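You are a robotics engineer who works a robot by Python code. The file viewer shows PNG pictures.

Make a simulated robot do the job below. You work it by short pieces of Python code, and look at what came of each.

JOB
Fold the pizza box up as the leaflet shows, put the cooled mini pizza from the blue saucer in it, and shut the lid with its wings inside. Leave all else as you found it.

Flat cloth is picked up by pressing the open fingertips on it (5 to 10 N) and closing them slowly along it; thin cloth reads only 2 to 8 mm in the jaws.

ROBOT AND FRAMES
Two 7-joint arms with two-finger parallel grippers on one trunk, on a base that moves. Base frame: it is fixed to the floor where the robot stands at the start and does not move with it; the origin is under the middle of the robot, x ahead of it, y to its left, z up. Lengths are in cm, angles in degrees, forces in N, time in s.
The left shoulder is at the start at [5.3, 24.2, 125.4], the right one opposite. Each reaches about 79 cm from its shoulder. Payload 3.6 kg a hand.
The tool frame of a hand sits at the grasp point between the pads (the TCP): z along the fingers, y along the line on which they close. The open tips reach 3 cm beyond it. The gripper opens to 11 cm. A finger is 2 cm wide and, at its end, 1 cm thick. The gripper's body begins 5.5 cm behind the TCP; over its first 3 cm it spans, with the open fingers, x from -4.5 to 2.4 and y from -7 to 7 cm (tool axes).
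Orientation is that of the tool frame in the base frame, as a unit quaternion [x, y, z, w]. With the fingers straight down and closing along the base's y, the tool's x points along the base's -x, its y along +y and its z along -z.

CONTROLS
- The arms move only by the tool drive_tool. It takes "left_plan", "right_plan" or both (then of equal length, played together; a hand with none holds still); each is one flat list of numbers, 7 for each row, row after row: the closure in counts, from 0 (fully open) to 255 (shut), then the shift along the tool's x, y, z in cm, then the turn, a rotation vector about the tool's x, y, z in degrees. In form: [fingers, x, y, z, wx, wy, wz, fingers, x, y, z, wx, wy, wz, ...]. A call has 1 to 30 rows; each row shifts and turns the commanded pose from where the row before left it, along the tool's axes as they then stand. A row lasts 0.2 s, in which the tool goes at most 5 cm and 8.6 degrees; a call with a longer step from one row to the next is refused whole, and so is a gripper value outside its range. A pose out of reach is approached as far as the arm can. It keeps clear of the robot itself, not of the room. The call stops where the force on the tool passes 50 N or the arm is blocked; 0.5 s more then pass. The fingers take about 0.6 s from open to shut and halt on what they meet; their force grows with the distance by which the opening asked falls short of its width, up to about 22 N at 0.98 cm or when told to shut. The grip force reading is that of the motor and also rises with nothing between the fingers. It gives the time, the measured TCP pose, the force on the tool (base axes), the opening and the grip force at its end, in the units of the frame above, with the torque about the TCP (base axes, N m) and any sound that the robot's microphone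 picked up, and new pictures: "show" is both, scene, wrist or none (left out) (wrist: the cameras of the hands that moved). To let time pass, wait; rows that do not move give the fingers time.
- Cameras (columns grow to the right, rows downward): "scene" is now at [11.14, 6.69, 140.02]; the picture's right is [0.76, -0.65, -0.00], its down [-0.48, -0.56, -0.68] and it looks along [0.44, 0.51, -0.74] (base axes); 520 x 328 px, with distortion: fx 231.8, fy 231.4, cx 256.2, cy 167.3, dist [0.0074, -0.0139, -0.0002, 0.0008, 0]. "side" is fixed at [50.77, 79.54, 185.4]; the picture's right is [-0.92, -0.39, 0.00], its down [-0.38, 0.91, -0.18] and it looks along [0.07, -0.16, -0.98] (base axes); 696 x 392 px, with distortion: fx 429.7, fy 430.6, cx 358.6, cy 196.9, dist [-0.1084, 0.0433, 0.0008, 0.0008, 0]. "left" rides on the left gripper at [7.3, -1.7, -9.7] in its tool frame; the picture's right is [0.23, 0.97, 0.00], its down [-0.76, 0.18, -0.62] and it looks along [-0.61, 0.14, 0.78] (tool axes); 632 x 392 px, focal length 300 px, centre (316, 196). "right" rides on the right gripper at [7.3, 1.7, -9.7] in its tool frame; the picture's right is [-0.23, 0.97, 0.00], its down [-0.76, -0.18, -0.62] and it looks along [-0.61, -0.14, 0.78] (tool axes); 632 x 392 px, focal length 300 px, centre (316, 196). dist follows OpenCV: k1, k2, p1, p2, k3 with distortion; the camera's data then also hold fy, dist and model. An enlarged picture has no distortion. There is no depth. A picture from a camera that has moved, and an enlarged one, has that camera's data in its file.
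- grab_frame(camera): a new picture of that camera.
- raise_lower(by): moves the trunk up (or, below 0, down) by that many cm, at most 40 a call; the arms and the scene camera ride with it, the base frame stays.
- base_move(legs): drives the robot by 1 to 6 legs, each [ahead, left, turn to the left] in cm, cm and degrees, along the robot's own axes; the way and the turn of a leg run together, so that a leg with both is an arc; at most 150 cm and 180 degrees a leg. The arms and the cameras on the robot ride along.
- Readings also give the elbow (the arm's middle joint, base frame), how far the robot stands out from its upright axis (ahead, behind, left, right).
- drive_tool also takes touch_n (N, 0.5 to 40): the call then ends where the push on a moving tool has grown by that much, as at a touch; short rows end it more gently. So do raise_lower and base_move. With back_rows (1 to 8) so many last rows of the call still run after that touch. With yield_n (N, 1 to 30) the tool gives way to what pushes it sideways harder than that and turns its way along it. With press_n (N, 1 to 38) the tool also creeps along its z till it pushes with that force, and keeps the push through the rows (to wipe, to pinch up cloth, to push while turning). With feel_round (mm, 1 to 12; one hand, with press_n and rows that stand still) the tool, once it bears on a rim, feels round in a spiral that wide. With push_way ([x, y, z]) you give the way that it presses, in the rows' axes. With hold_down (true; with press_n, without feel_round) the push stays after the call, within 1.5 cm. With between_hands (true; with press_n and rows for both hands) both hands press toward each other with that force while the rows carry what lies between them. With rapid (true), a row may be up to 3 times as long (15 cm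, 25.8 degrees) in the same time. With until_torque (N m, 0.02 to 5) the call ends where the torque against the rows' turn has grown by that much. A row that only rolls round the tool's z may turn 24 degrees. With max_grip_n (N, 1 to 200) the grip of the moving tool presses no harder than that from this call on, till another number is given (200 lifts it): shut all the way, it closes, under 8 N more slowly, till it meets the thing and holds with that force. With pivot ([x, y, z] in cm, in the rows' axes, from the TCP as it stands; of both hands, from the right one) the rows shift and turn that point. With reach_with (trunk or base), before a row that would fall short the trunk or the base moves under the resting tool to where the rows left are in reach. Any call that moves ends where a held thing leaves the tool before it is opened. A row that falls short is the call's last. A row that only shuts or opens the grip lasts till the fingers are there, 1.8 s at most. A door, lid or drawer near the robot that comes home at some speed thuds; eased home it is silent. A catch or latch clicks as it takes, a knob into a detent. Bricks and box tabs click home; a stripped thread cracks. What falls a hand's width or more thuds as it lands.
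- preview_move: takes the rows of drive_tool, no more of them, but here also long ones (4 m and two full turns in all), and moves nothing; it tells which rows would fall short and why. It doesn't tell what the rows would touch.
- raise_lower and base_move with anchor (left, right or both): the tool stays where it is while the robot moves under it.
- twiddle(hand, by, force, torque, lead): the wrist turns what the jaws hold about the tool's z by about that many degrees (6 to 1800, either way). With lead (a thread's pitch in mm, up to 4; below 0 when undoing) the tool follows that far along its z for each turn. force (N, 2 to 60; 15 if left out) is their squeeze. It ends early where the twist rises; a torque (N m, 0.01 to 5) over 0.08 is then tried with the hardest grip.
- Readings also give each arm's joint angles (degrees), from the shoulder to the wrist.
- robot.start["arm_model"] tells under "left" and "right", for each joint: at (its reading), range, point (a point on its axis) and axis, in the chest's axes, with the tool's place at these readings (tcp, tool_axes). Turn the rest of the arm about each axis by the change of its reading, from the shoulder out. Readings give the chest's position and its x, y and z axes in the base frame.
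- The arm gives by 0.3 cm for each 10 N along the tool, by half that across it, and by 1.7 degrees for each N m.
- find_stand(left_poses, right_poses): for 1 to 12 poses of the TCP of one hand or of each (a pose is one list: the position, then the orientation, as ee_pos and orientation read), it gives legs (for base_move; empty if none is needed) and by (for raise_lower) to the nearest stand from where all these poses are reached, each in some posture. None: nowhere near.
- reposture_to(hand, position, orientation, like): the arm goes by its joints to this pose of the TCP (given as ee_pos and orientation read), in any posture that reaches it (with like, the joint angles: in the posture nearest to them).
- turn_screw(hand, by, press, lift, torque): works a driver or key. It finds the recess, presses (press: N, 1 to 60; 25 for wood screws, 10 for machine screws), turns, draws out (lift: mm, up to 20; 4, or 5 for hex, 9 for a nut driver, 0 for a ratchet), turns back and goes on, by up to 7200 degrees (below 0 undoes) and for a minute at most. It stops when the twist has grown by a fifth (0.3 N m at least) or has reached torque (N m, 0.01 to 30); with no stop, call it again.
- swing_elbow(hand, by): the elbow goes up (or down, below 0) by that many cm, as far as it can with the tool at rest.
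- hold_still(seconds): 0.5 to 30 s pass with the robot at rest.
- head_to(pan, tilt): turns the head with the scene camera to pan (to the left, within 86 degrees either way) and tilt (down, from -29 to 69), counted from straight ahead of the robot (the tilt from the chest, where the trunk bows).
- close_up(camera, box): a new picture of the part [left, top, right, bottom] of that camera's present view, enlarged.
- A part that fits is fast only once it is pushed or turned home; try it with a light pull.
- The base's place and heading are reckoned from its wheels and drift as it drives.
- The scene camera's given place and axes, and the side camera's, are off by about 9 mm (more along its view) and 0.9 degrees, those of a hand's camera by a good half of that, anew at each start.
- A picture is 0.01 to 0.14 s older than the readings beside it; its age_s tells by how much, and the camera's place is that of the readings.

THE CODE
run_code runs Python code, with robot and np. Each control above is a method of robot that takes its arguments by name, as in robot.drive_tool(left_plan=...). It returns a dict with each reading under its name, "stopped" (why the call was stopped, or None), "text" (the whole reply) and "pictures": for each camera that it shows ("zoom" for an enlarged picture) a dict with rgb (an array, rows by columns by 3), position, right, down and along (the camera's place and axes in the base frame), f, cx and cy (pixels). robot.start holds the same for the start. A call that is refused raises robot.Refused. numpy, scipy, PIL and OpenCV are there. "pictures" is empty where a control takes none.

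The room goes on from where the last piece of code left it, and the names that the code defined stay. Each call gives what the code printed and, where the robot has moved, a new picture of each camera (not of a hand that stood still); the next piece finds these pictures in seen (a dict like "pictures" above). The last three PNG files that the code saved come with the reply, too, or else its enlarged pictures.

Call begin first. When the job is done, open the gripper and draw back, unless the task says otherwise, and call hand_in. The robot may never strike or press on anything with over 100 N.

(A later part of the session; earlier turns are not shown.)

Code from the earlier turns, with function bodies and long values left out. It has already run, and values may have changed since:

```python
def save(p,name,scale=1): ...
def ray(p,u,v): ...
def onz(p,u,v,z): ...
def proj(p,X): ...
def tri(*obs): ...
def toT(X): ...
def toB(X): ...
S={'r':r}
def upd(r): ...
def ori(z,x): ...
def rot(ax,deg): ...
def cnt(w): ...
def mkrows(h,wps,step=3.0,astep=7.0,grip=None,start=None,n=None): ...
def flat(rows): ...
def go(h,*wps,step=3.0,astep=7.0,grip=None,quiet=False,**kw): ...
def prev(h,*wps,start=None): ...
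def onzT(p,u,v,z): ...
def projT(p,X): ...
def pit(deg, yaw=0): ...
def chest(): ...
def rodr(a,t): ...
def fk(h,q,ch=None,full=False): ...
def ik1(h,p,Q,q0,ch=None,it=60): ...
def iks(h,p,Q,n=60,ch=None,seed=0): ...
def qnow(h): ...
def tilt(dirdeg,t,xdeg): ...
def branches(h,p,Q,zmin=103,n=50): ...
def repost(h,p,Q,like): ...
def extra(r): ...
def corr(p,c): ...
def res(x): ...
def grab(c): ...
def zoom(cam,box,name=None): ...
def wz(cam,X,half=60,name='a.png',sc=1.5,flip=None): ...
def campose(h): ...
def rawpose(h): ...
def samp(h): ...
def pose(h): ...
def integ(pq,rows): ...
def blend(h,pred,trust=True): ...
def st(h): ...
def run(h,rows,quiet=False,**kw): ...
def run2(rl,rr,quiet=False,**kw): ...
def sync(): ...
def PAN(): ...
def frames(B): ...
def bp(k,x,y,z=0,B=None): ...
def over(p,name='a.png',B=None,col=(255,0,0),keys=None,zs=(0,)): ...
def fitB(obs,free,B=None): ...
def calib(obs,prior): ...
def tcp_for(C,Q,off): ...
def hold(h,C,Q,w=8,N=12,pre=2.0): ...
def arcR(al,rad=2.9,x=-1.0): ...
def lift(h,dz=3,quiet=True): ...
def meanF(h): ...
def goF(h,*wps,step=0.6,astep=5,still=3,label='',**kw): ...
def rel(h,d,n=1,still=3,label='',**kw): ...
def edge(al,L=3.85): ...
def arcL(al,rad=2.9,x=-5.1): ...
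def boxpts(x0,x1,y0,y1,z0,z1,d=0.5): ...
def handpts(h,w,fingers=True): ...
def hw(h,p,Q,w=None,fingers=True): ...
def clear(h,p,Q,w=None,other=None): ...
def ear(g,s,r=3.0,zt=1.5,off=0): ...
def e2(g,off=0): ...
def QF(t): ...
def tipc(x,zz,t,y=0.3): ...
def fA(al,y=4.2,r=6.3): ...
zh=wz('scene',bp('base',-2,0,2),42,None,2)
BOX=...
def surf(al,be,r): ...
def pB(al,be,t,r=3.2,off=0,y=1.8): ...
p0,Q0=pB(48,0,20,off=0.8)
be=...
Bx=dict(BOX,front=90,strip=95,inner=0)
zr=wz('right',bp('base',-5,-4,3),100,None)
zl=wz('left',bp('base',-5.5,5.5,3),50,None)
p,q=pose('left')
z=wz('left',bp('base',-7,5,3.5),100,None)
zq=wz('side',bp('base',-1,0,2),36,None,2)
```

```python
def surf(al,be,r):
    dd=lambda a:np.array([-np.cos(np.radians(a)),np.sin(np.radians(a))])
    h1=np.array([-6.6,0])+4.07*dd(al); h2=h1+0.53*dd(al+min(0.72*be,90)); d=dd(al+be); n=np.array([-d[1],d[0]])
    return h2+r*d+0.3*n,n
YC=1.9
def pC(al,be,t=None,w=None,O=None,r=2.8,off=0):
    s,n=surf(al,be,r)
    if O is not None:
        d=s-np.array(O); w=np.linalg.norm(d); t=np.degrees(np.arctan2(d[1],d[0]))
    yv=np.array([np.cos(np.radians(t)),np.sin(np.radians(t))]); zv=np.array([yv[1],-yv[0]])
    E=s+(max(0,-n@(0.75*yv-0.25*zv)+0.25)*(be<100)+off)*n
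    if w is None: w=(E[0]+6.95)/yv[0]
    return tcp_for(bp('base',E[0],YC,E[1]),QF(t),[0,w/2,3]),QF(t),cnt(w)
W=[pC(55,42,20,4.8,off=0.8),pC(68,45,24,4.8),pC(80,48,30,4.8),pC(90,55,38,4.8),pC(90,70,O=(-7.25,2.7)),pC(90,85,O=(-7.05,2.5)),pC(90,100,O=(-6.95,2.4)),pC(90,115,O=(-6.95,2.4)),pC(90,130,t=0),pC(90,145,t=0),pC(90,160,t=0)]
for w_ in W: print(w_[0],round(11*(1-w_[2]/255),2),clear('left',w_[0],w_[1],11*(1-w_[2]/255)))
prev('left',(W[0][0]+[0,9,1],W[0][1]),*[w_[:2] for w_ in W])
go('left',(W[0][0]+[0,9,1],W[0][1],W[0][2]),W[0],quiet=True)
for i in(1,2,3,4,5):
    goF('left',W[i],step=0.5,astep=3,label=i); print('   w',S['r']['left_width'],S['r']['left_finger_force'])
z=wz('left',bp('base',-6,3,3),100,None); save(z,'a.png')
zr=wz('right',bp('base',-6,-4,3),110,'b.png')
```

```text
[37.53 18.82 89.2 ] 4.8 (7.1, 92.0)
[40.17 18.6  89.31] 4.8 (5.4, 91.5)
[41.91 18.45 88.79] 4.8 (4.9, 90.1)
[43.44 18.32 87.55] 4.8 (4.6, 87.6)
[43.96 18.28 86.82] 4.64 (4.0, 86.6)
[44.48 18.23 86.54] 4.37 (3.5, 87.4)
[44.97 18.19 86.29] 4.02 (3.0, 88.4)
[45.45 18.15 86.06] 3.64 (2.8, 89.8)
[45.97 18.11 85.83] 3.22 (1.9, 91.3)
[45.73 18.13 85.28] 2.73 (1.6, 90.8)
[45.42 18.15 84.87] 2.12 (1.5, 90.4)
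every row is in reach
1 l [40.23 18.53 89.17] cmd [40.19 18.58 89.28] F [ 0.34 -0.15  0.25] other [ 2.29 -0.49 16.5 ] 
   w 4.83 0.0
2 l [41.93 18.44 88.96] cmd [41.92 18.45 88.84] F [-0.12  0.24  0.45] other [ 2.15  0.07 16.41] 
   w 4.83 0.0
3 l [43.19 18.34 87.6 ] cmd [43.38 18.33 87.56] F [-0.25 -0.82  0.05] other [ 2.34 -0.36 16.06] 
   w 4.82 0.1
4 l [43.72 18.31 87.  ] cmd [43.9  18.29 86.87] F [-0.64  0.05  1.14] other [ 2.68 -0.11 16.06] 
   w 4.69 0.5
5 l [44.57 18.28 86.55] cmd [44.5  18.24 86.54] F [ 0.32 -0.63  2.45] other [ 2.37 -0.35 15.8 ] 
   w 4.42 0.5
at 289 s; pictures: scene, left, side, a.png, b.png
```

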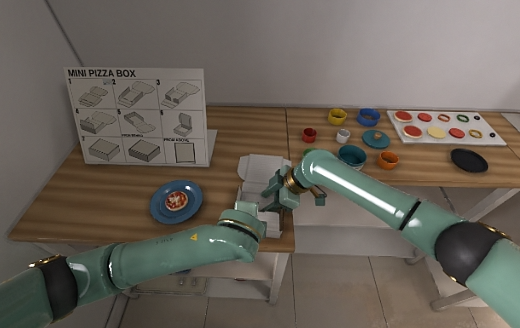

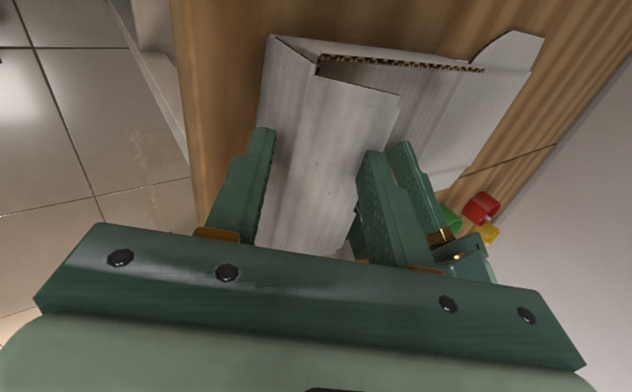

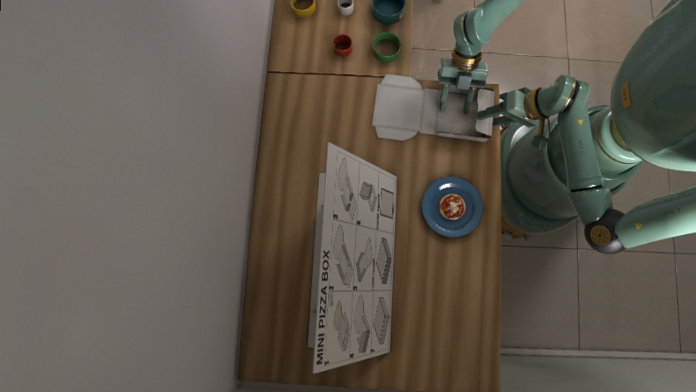

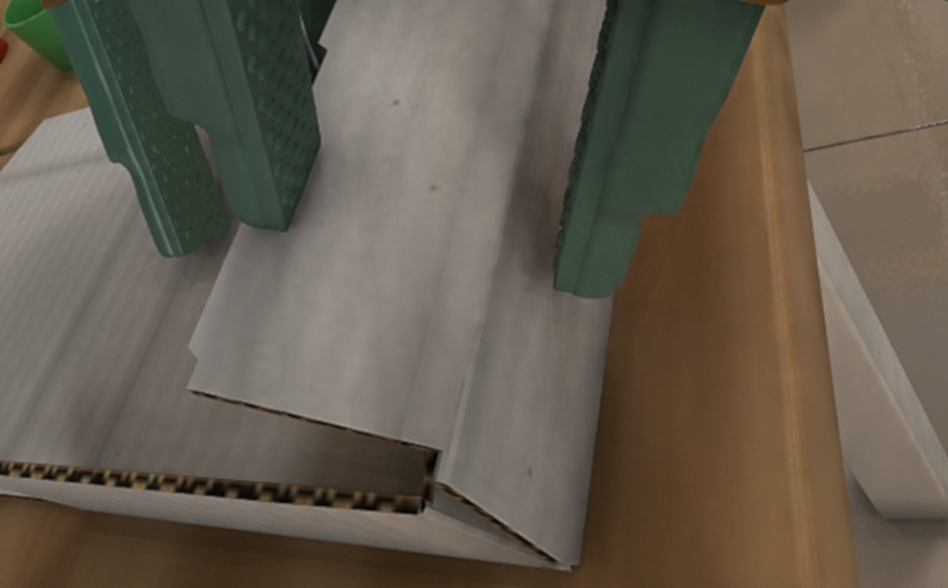

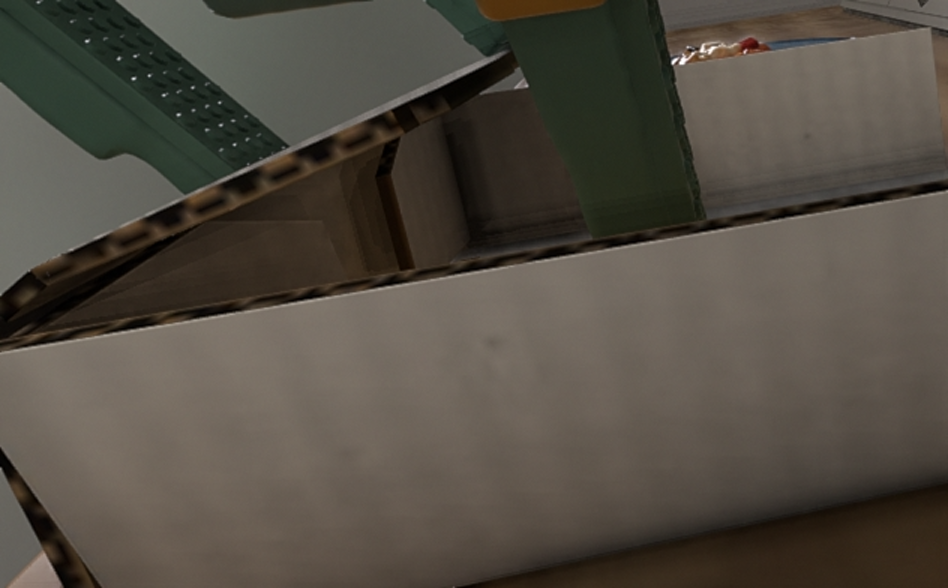

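```python
for i in(6,7,8):
    goF('left',W[i],step=0.4,astep=3.5,label=i); print('   w',S['r']['left_width'],S['r']['left_finger_force'],S['r']['left_moment'])
    if np.linalg.norm(meanF('left'))>12: break
z=wz('left',bp('base',-5,3,2),110,None); save(z,'a.png')
zr=wz('right',bp('base',-6,-4,3),110,'b.png')
```

```text
6 l [44.92 18.17 86.32] cmd [44.96 18.18 86.3 ] F [ 0.74 -0.1   2.92] other [ 2.09 -0.42 16.47] 
   w 4.07 1.0 [0.03, -0.08, -0.02]
7 l [45.63 18.12 86.15] cmd [45.45 18.15 86.06] F [-1.43  0.87  5.28] other [ 2.93 -0.13 15.61] 
   w 3.64 0.2 [0.04, -0.05, 0.0]
8 l [46.17 18.17 86.16] cmd [45.97 18.11 85.83] F [-0.54  0.08  2.91] other [ 2.63 -0.36 15.64] 
   w 3.23 0.2 [-0.01, -0.01, -0.02]
at 294 s; pictures: scene, left, side, a.png, b.png
```

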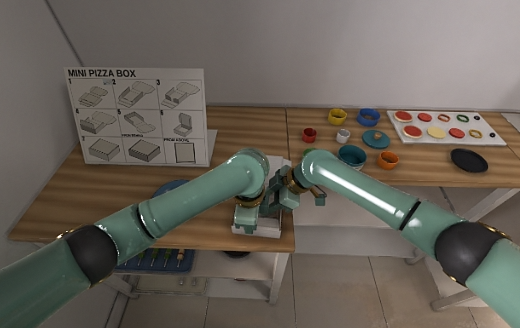

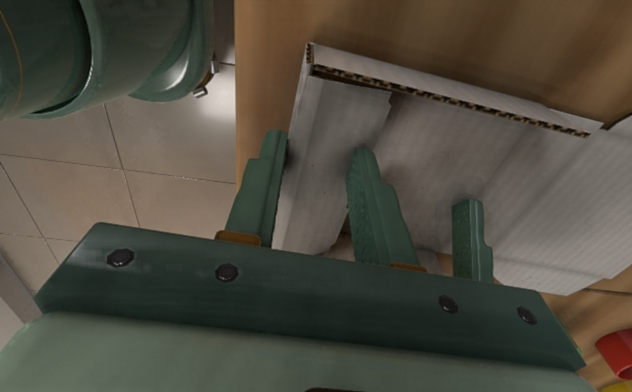

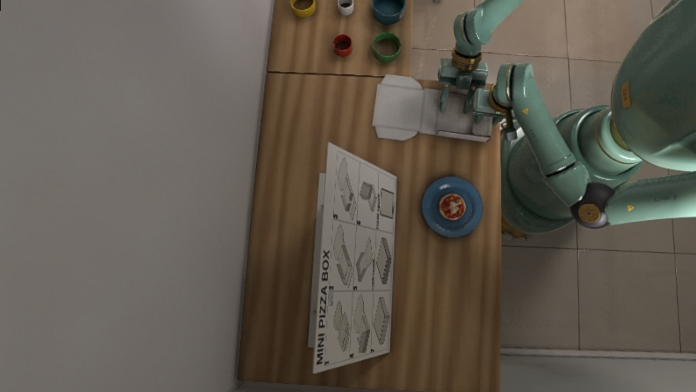

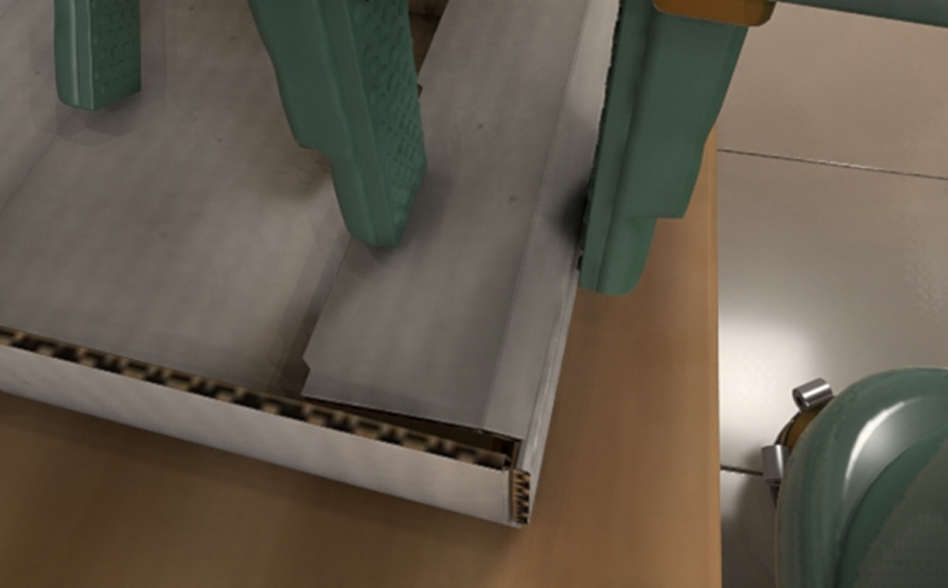

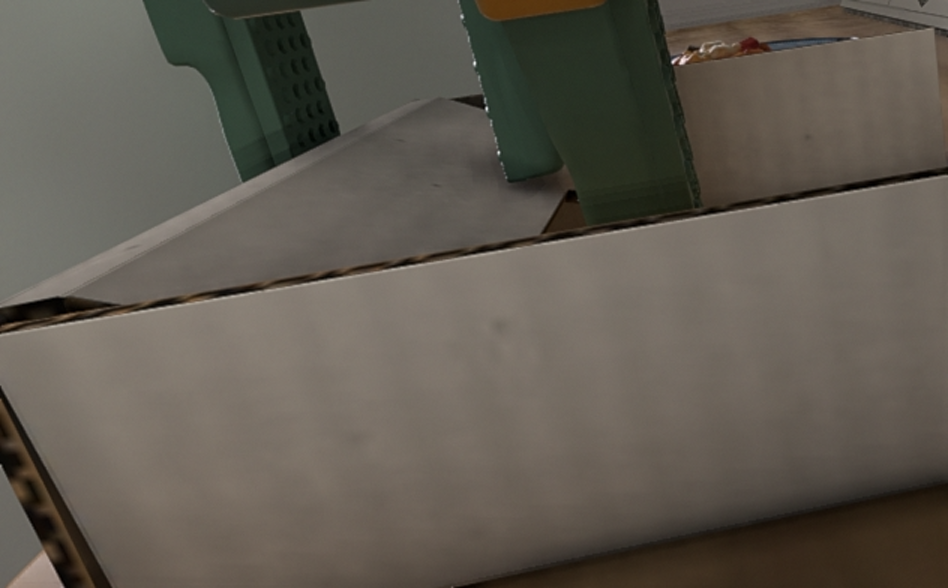

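```python
def pD(w,zt,xo=-6.97): return tcp_for(bp('base',xo,YC,zt),QF(0),[0,-w/2,3]),QF(0),cnt(w)
for w_,zt in((3.22,2.0),(2.8,1.6),(2.35,1.2),(1.9,1.0)):
    goF('left',pD(w_,zt),step=0.8,label=(w_,zt)); print('   w',S['r']['left_width'],S['r']['left_finger_force'],S['r']['left_moment'])
    if np.linalg.norm(meanF('left'))>12: break
z=wz('left',bp('base',-5,3,2),110,None); save(z,'a.png')
```

```text
(3.22, 2.0) l [46.11 18.01 85.47] cmd [45.95 18.11 85.33] F [0.48 0.59 3.97] other [ 2.59 -0.3  15.97] 
   w 3.24 0.1 [0.03, -0.08, -0.01]
(2.8, 1.6) l [45.9  17.98 85.12] cmd [45.74 18.13 84.93] F [ 0.66 -1.16  4.13] other [ 2.35  0.08 15.59] 
   w 2.86 0.2 [0.04, -0.07, 0.0]
(2.35, 1.2) l [45.57 18.05 84.6 ] cmd [45.52 18.14 84.53] F [ 0.38 -0.15  4.77] other [ 2.68 -0.49 16.28] 
   w 2.4 1.8 [0.04, -0.04, -0.02]
(1.9, 1.0) l [45.56 18.22 84.44] cmd [45.29 18.16 84.33] F [1.09 1.5  7.49] other [ 2.31 -0.22 16.15] 
   w 2.15 4.7 [0.01, -0.09, -0.04]
at 297 s; pictures: scene, left, side, a.png
```

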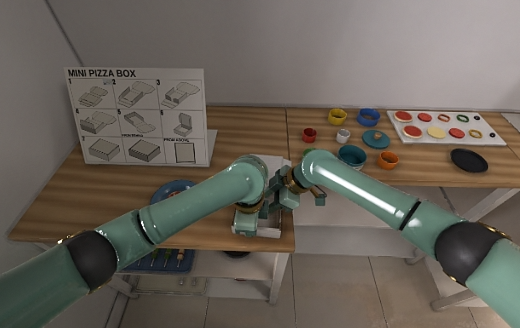

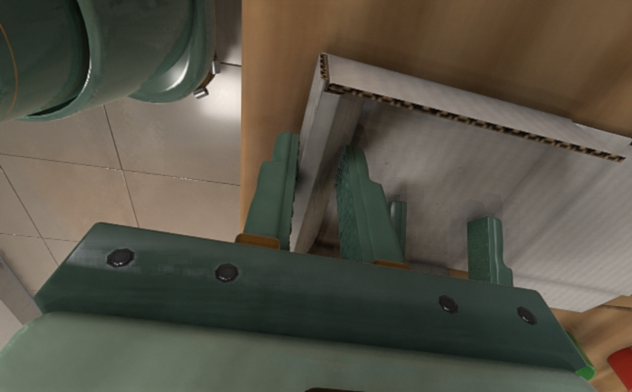

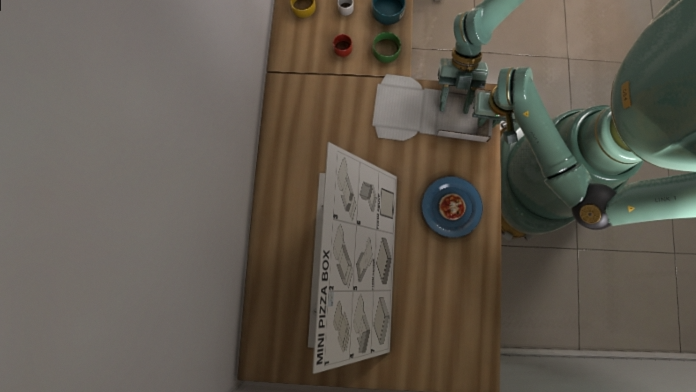

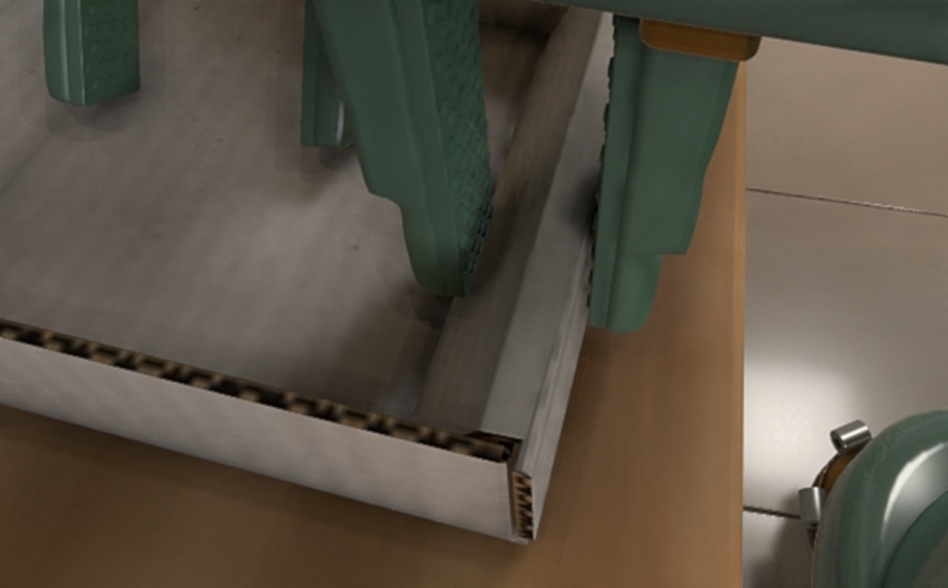

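```python
for w_,zt,wc in((1.7,1.15,1.45),(1.35,1.2,0.95)):
    p_,Q_,_=pD(w_,zt)
    r=goF('left',(p_,Q_,cnt(wc)),step=0.8,label=(w_,zt),still=5); print('   w',S['r']['left_width'],S['r']['left_finger_force'],S['r']['left_moment'])
    if np.linalg.norm(meanF('left'))>14: break
z=wz('left',bp('base',-5,3,2),110,None); save(z,'a.png')
```

```text
(1.7, 1.15) l [45.47 18.13 84.62] cmd [45.19 18.17 84.48] F [ 2.28 -1.6   4.19] other [ 2.2  -0.08 16.3 ] 
   w 2.01 12.3 [0.12, -0.3, -0.03]
(1.35, 1.2) l [45.21 18.05 84.52] cmd [45.02 18.19 84.53] F [ 4.71 -2.43  1.63] other [ 0.87 -0.01 16.98] 
   w 1.84 18.7 [0.23, -0.59, -0.04]
at 300 s; pictures: scene, side, a.png
```

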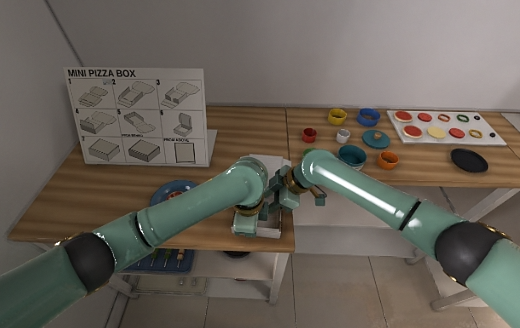

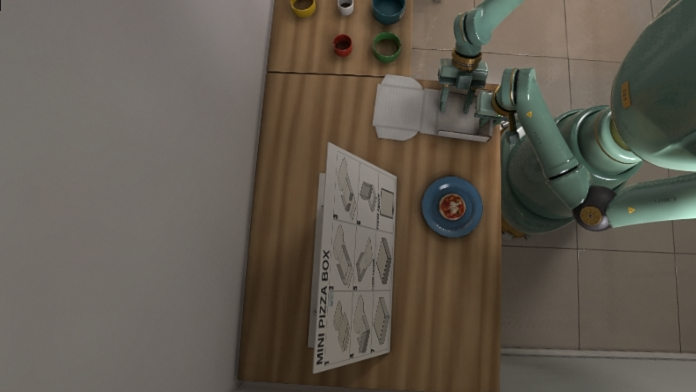

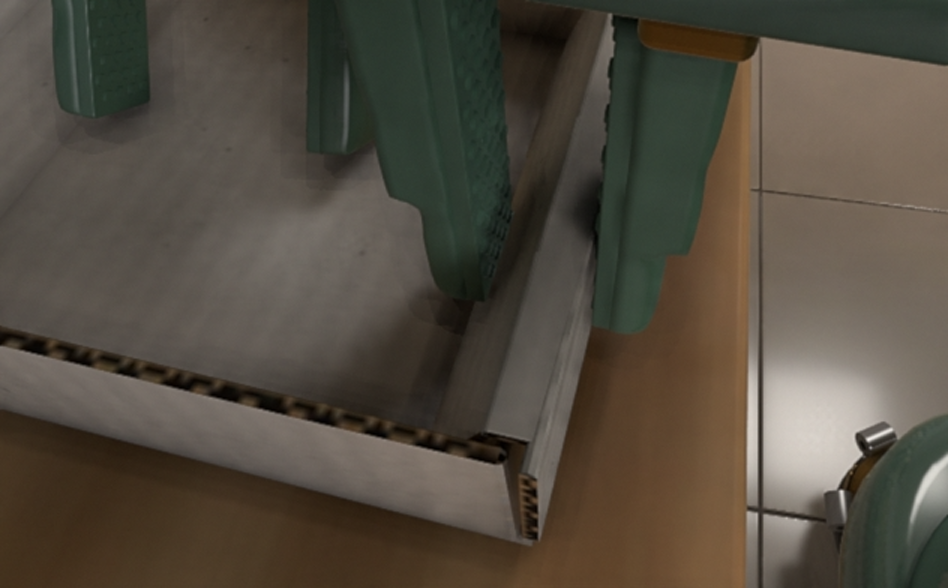

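```python
print(S['r']['text'])
zq=wz('side',bp('base',-5,0,1),33,'a.png',2)
zh=wz('scene',bp('base',-5,-1,2),28,'b.png',2)
zl=wz('left',bp('base',-5.5,4.5,1.5),55,None); save(zl,'c.png')
```

```text
time_s: 299.7
left_ee_pos: [35.74, 33.05, 84.52]
left_orientation: [0.6, 0.8, 0.007, 0.006]
left_wrist_force: [4.7, -1.2, 1.2]
left_mean force: [5.27, -0.58, 1.63]
left_moment: [0.23, -0.59, -0.04]
left_width: 1.84
left_finger_force: 18.7
left_joint angles: [44.9, 9.8, -63.0, 86.5, 78.8, -119.1, 6.5]
left_elbow: [12.19, 50.38, 102.42]
right_ee_pos: [45.28, 31.42, 83.34]
right_orientation: [0.772, -0.563, -0.239, -0.175]
right_wrist_force: [0.6, -0.5, 16.6]
right_mean force: [0.82, 0.3, 16.98]
right_still pressing with: 16
right_moment: [0.13, 0.17, -0.06]
right_width: 4.97
right_finger_force: 0.1
right_joint angles: [51.4, 17.9, -65.3, 68.1, 94.3, -67.9, -34.0]
right_elbow: [34.24, -3.19, 105.08]
left joints allow a turn about the tool's z of: [180.0, -180.0]
trunk travel left (down, up): [-36.9, 39.4]
robot x, y, heading: [-2.72, 15.68, 20.8]
stands out: [56.0, 30.4, 33.9, 39.0]
chest position: [0.23, 16.93, 125.51]
chest axes: [[0.9312, 0.3525, -0.0926], [-0.354, 0.9352, 0.0002], [0.0867, 0.0326, 0.9957]]
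head pan, tilt: [0.0, 50.0]
at 300 s; pictures: a.png, b.png, c.png
```

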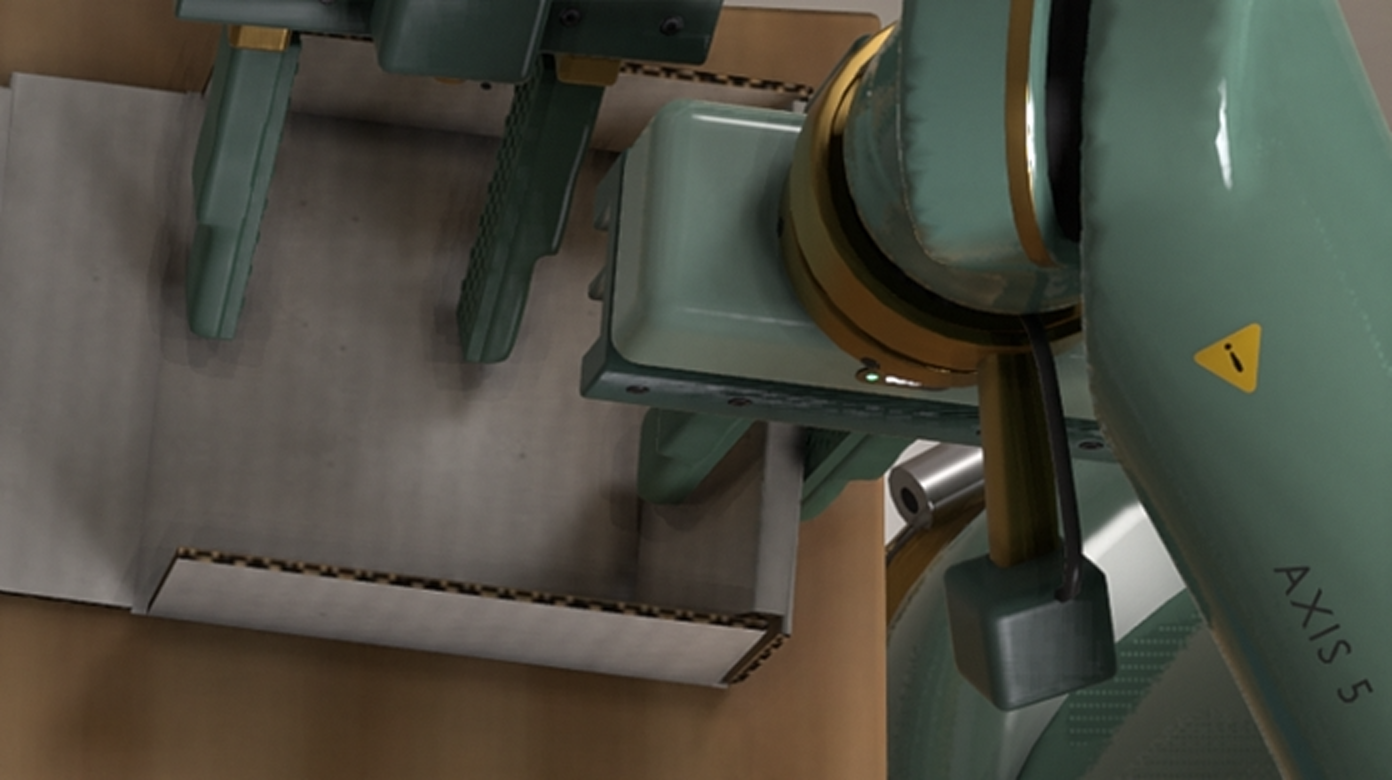

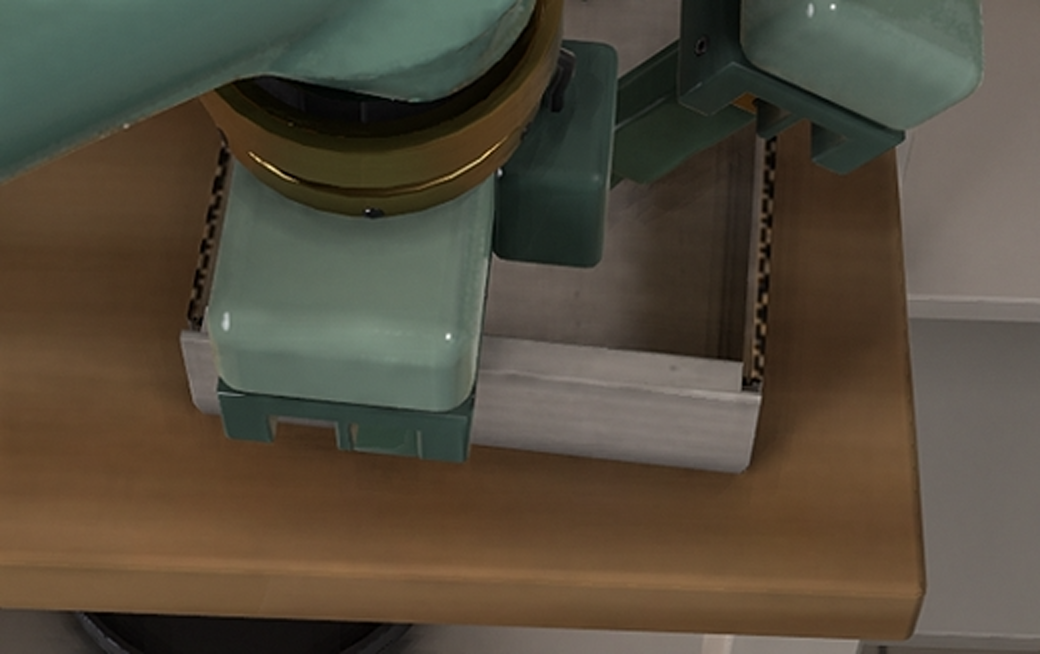

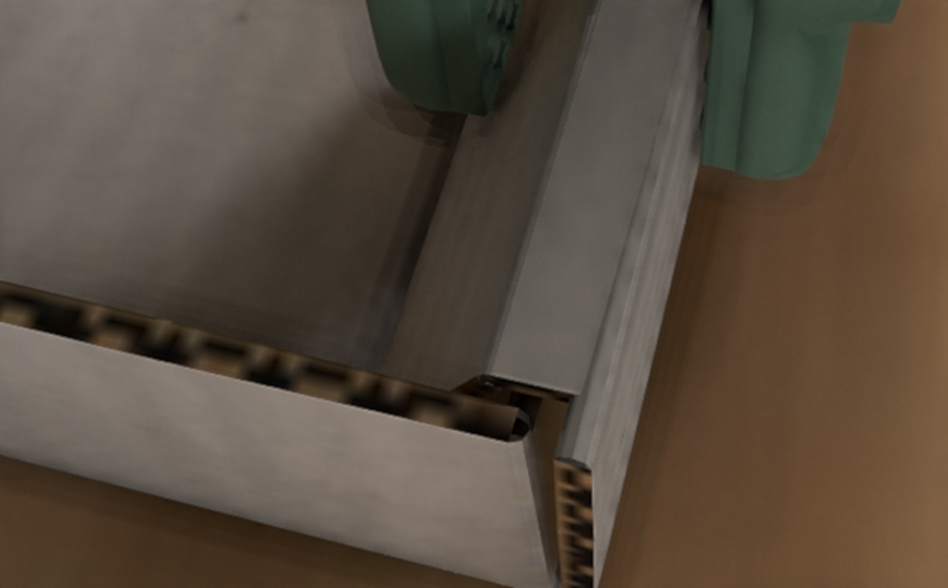

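```python
def rep(l=''): print(l,'   w',S['r']['left_width'],S['r']['left_finger_force'],S['r']['left_moment'])
p_,Q_,_=pD(2.3,1.2,-6.9); goF('left',(p_,Q_,cnt(2.3))); rep()
p_,Q_,_=pD(2.5,0.35,-6.9); goF('left',(p_,Q_,cnt(2.5)),step=0.5); rep()
p_,Q_,_=pD(2.0,0.45,-6.85); goF('left',(p_,Q_,cnt(1.6)),still=4); rep()
p_,Q_,_=pD(1.7,0.6,-6.85); goF('left',(p_,Q_,cnt(0.9)),still=5); rep()
zl=wz('left',bp('base',-5.5,4,1.5),80,None); save(zl,'c.png')
```

```text
l [45.65 18.13 84.51] cmd [45.58 18.14 84.53] F [-2.19 -0.17  1.9 ] other [ 2.21 -0.04 15.8 ] 
    w 2.36 2.7 [-0.01, 0.07, -0.03]
 l [45.71 18.08 83.74] cmd [45.66 18.13 83.68] F [-2.97 -0.07  4.25] other [ 2.16 -0.49 16.04] 
    w 2.59 2.2 [-0.05, 0.04, -0.02]
 l [45.6  18.13 83.81] cmd [45.46 18.15 83.78] F [-1.08 -0.16  0.95] other [ 1.88  0.27 15.97] 
    w 2.23 14.1 [0.14, -0.19, -0.05]
 l [45.44 18.1  83.81] cmd [45.31 18.16 83.93] F [-2.32  0.1  -2.43] other [ 1.53 -0.19 16.25] 
    w 1.86 16.9 [0.12, -0.26, -0.04]
at 304 s; pictures: scene, left, side, c.png
```

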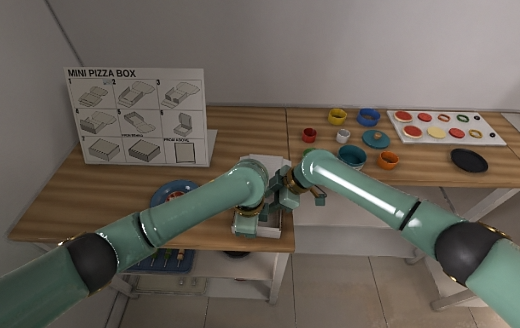

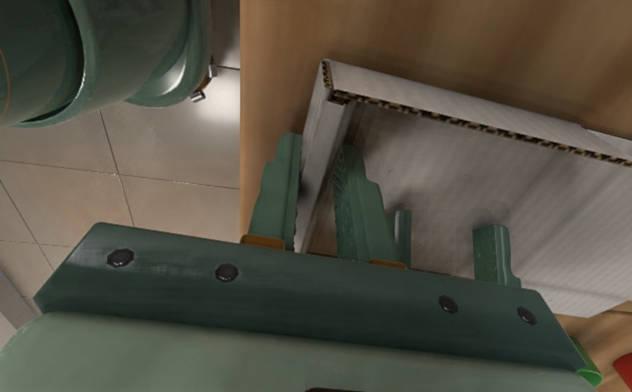

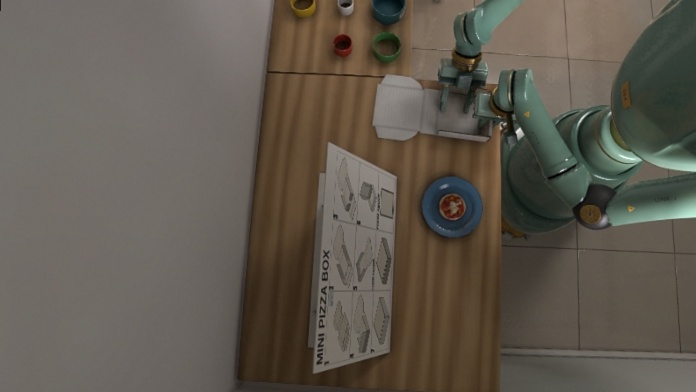

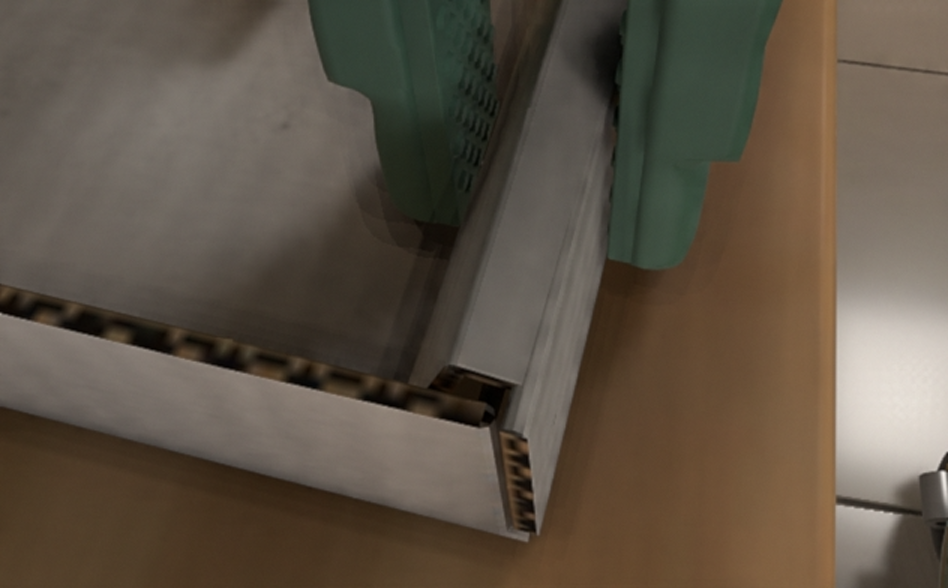

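```python
p_,Q_,_=pD(1.45,0.7,-6.85); goF('left',(p_,Q_,255),still=6); rep()
zl=wz('left',bp('base',-5.5,4,1.5),80,None); save(zl,'c.png')
```

```text
l [45.38 18.08 83.84] cmd [45.19 18.17 84.03] F [-2.22  1.72 -4.79] other [ 1.66 -0.48 16.55] 
    w 1.77 15.1 [0.08, -0.17, -0.02]
at 306 s; pictures: scene, side, c.png
```

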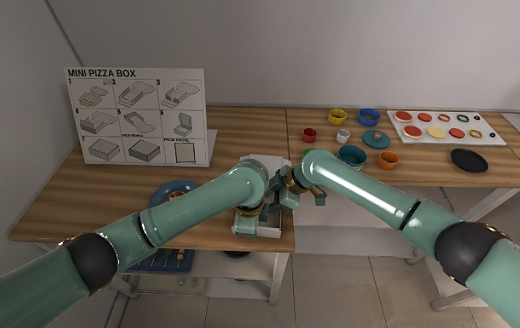

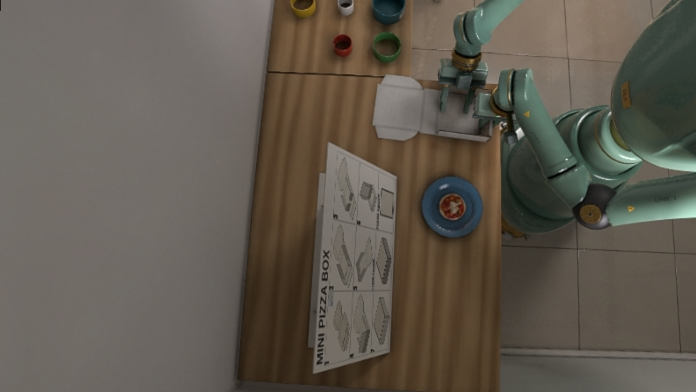

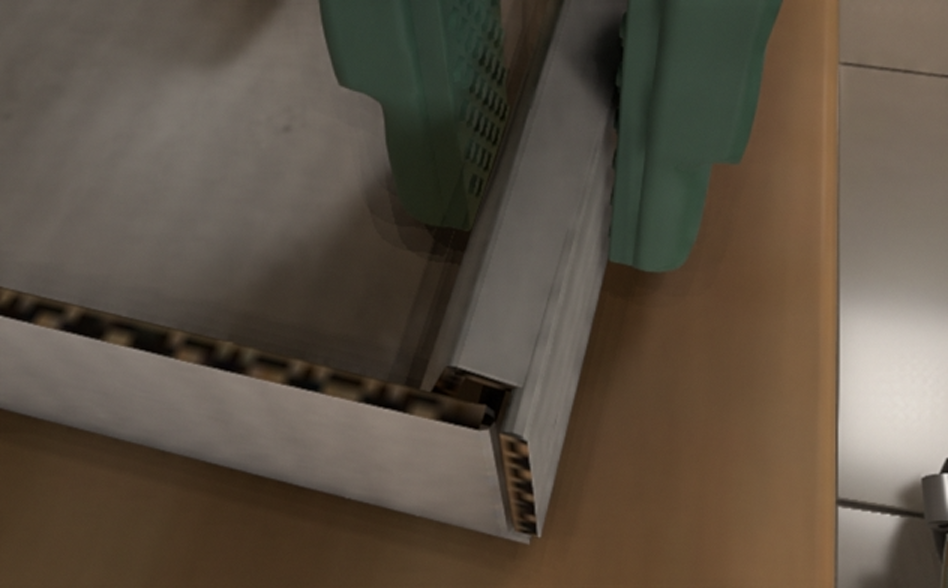

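```python
def toBox(X,B=None):
    Rm,t=frames(B or BOX)['base']; return Rm.T@(np.array(X)-t)
def onbox(p,u,v,axis,val):
    o,d=ray(p,u,v); o=toBox(toT(o)); d=frames(BOX)['base'][0].T@toT(d); return o+d*(val-o[axis])/d[axis]
zl=wz('left',bp('base',-6,5.5,2.2),42,None,2); save(zl,'c.png')
zq=wz('side',bp('base',-5,4,1),33,None,2); over(zq,'a.png',keys=['base','slotL','slotR','sideL'])
print(toBox(toT(zl['position'])))
```

```text
[-7.94  9.35 13.7 ]
at 306 s; pictures: c.png, a.png
```

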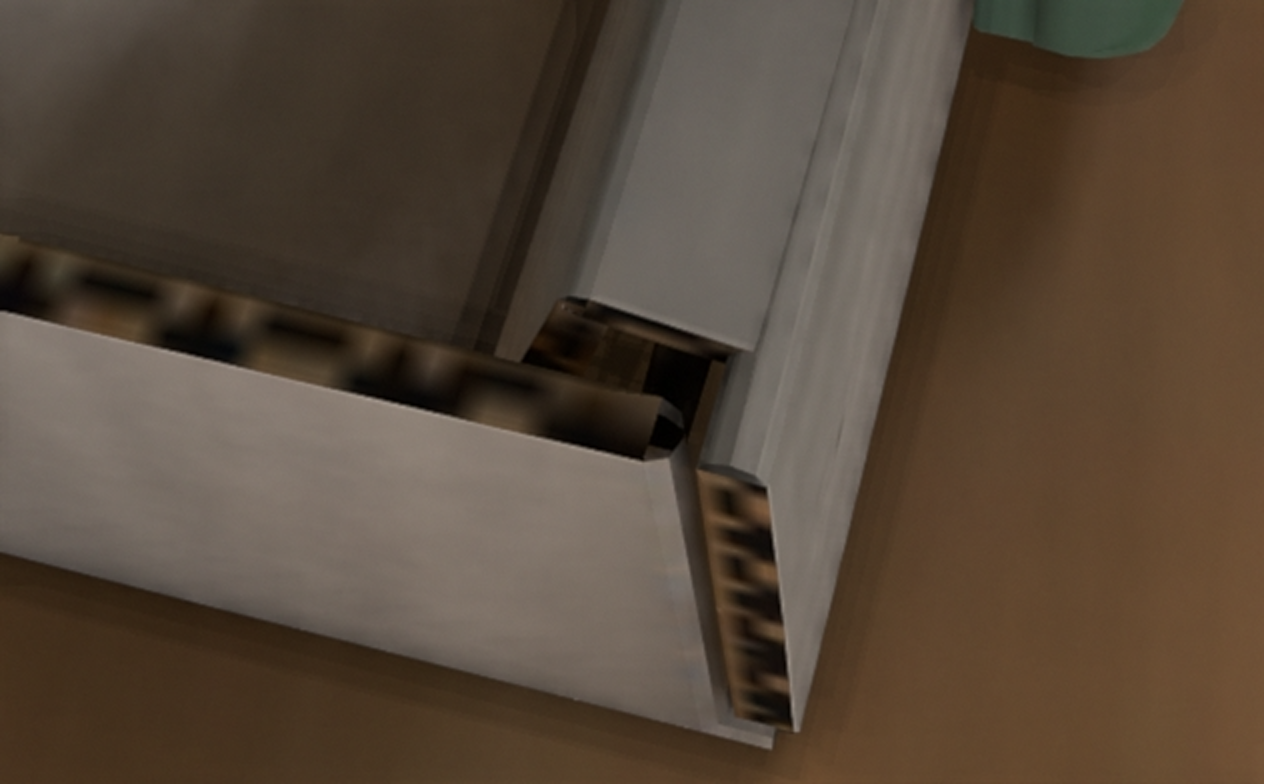

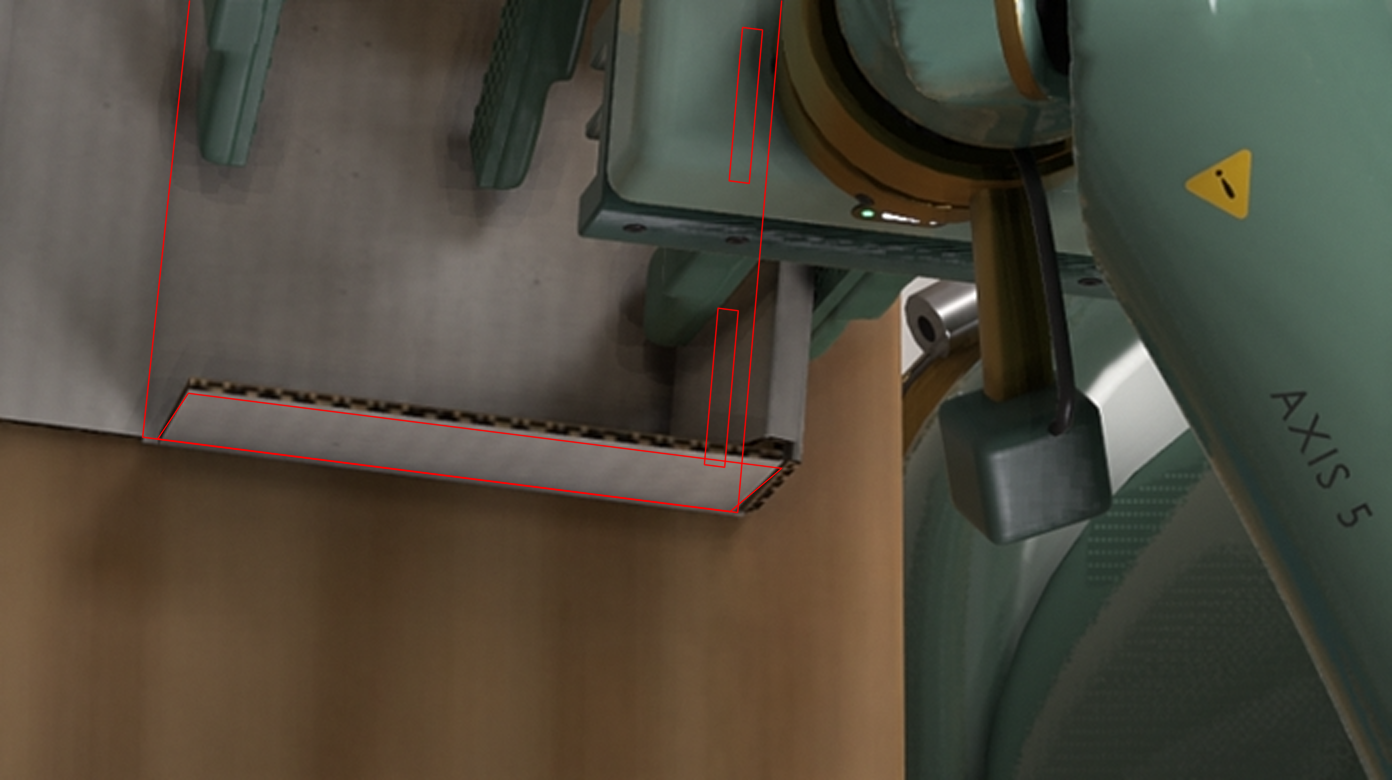

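```python
for k,(u,v,ax,val) in dict(strip2=(588,298,1,5.87),strip1=(752,350,1,5.87),flapTop=(563,298,1,5.85),wallTopOut=(767,487,1,6.25),wallTopIn=(698,468,1,6.25),wallBotOut=(797,730,1,6.25),sideTopOut=(645,460,2,3.85),sideBot=(772,748,2,-0.1),flapLow1=(497,352,2,0),flapLow2=(610,0,2,0),strip2z=(588,298,2,4.2),strip1z=(752,350,2,4.2)).items(): print(k,onbox(zl,u,v,ax,val))
print('side');
for k,(u,v,ax,val) in dict(flapLow=(671,420,2,0),flapLow2=(675,350,2,0),strip2=(768,438,1,5.87),strip1=(798,441,1,5.87)).items(): print(k,onbox(zq,u,v,ax,val))
print(toBox(toT(tri((zl,588,298),(zq,769,437))[0])),toBox(toT(tri((zl,752,350),(zq,797,441))[0])),toBox(toT(tri((zl,767,487),(zq,802,463))[0])))
```

```text
strip2 [-6.09  5.87  4.15]
strip1 [-6.68  5.87  4.03]
flapTop [-5.98  5.85  4.03]
wallTopOut [-6.83  6.25  3.81]
wallTopIn [-6.58  6.25  3.83]
wallBotOut [-6.87  6.25  0.66]
sideTopOut [-6.4   6.27  3.85]
sideBot [-6.72  6.17 -0.1 ]
flapLow1 [-4.92  4.73  0.  ]
flapLow2 [-4.91  2.74  0.  ]
strip2z [-6.1   5.89  4.2 ]
strip1z [-6.7   5.93  4.2 ]
side
flapLow [-4.97  4.23  0.  ]
flapLow2 [-4.92  2.6   0.  ]
strip2 [-6.01  5.87  4.17]
strip1 [-6.63  5.87  4.22]
[-6.06  5.81  4.03] [-6.67  5.82  3.98] [-6.84  6.26  3.91]
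at 306 s; pictures: none, as the robot has not moved
```

```python
q=pose('left')[1]; bx=rot('z',BOX['yaw']).apply([1,0,0])
for i in range(4):
    r=rel('left',-bx*0.1+[0,0,0.02],1,still=4,label=i); rep()
    if S['r']['left_width']<1.3 or meanF('left')[0]>10: break
zl=wz('left',bp('base',-5.5,4,1.5),80,None); save(zl,'c.png')
```

```text
0 l [45.04 18.23 83.85] F [-4.61  1.68 -2.55] other [ 3.38 -0.47 16.11] 
    w 1.09 16.1 [0.06, -0.08, -0.02]
at 307 s; pictures: scene, left, side, c.png
```

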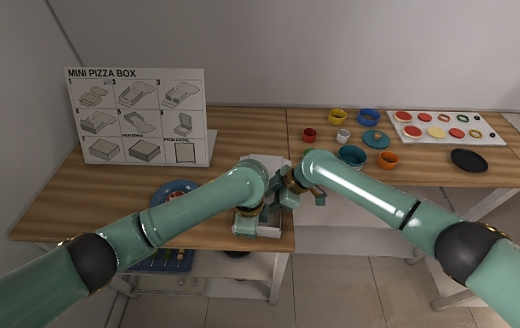

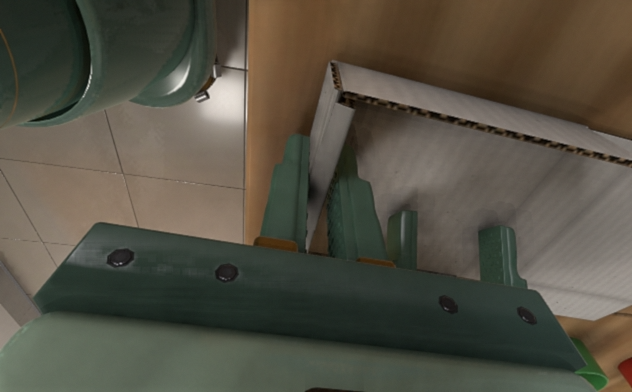

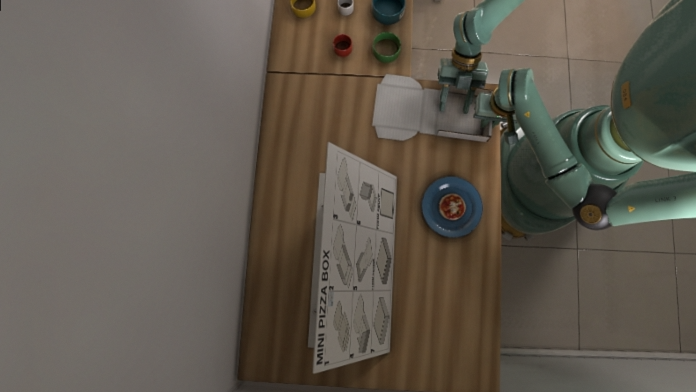

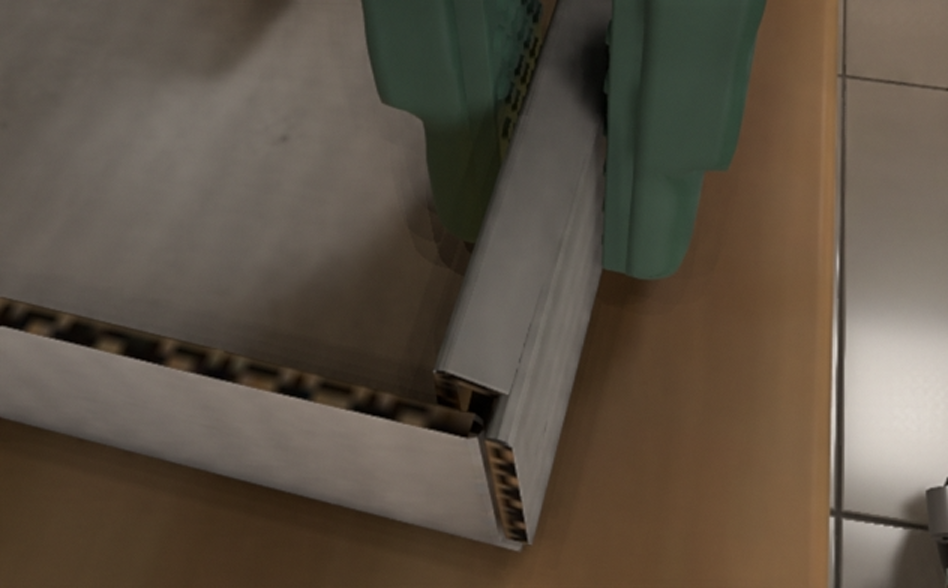

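```python
print(S['r']['text'][-400:])
r=rel('left',-bx*0.12,1,still=4); rep()
r=rel('left',-bx*0.08+[0,0,-0.15],1,still=4); rep()
r=rel('left',[0,0,-0.2],1,still=4); rep()
zl=wz('left',bp('base',-5.5,4,1.5),80,None); save(zl,'c.png')
zq=wz('side',bp('base',-5,4,1),33,None,2); over(zq,'a.png',keys=['base','slotL','slotR','sideL'])
```

```text
, 94.3, -67.9, -34.2]
right_elbow: [34.84, -3.27, 105.33]
left joints allow a turn about the tool's z of: [180.0, -180.0]
trunk travel left (down, up): [-36.9, 39.4]
robot x, y, heading: [-2.72, 15.68, 20.8]
stands out: [56.1, 30.4, 33.7, 39.0]
chest position: [0.16, 16.94, 125.51]
chest axes: [[0.9312, 0.3526, -0.0921], [-0.3541, 0.9352, 0.0], [0.0861, 0.0327, 0.9957]]
head pan, tilt: [0.0, 50.0]
 l [44.99 18.24 83.85] F [-4.88  0.82 -2.42] other [ 3.74 -0.41 15.71] 
    w 0.99 14.0 [0.05, -0.12, -0.1]
 l [44.96 18.15 83.85] F [-1.54  0.51 -0.13] other [ 3.13 -0.54 16.29] 
    w 0.87 21.3 [-0.03, 0.01, -0.26]
 l [44.96 18.15 83.85] F [-3.94  2.08  5.61] other [ 4.   -0.73 15.52] 
    w 0.87 21.4 [0.04, 0.14, -0.18]
at 310 s; pictures: scene, side, c.png, a.png
```

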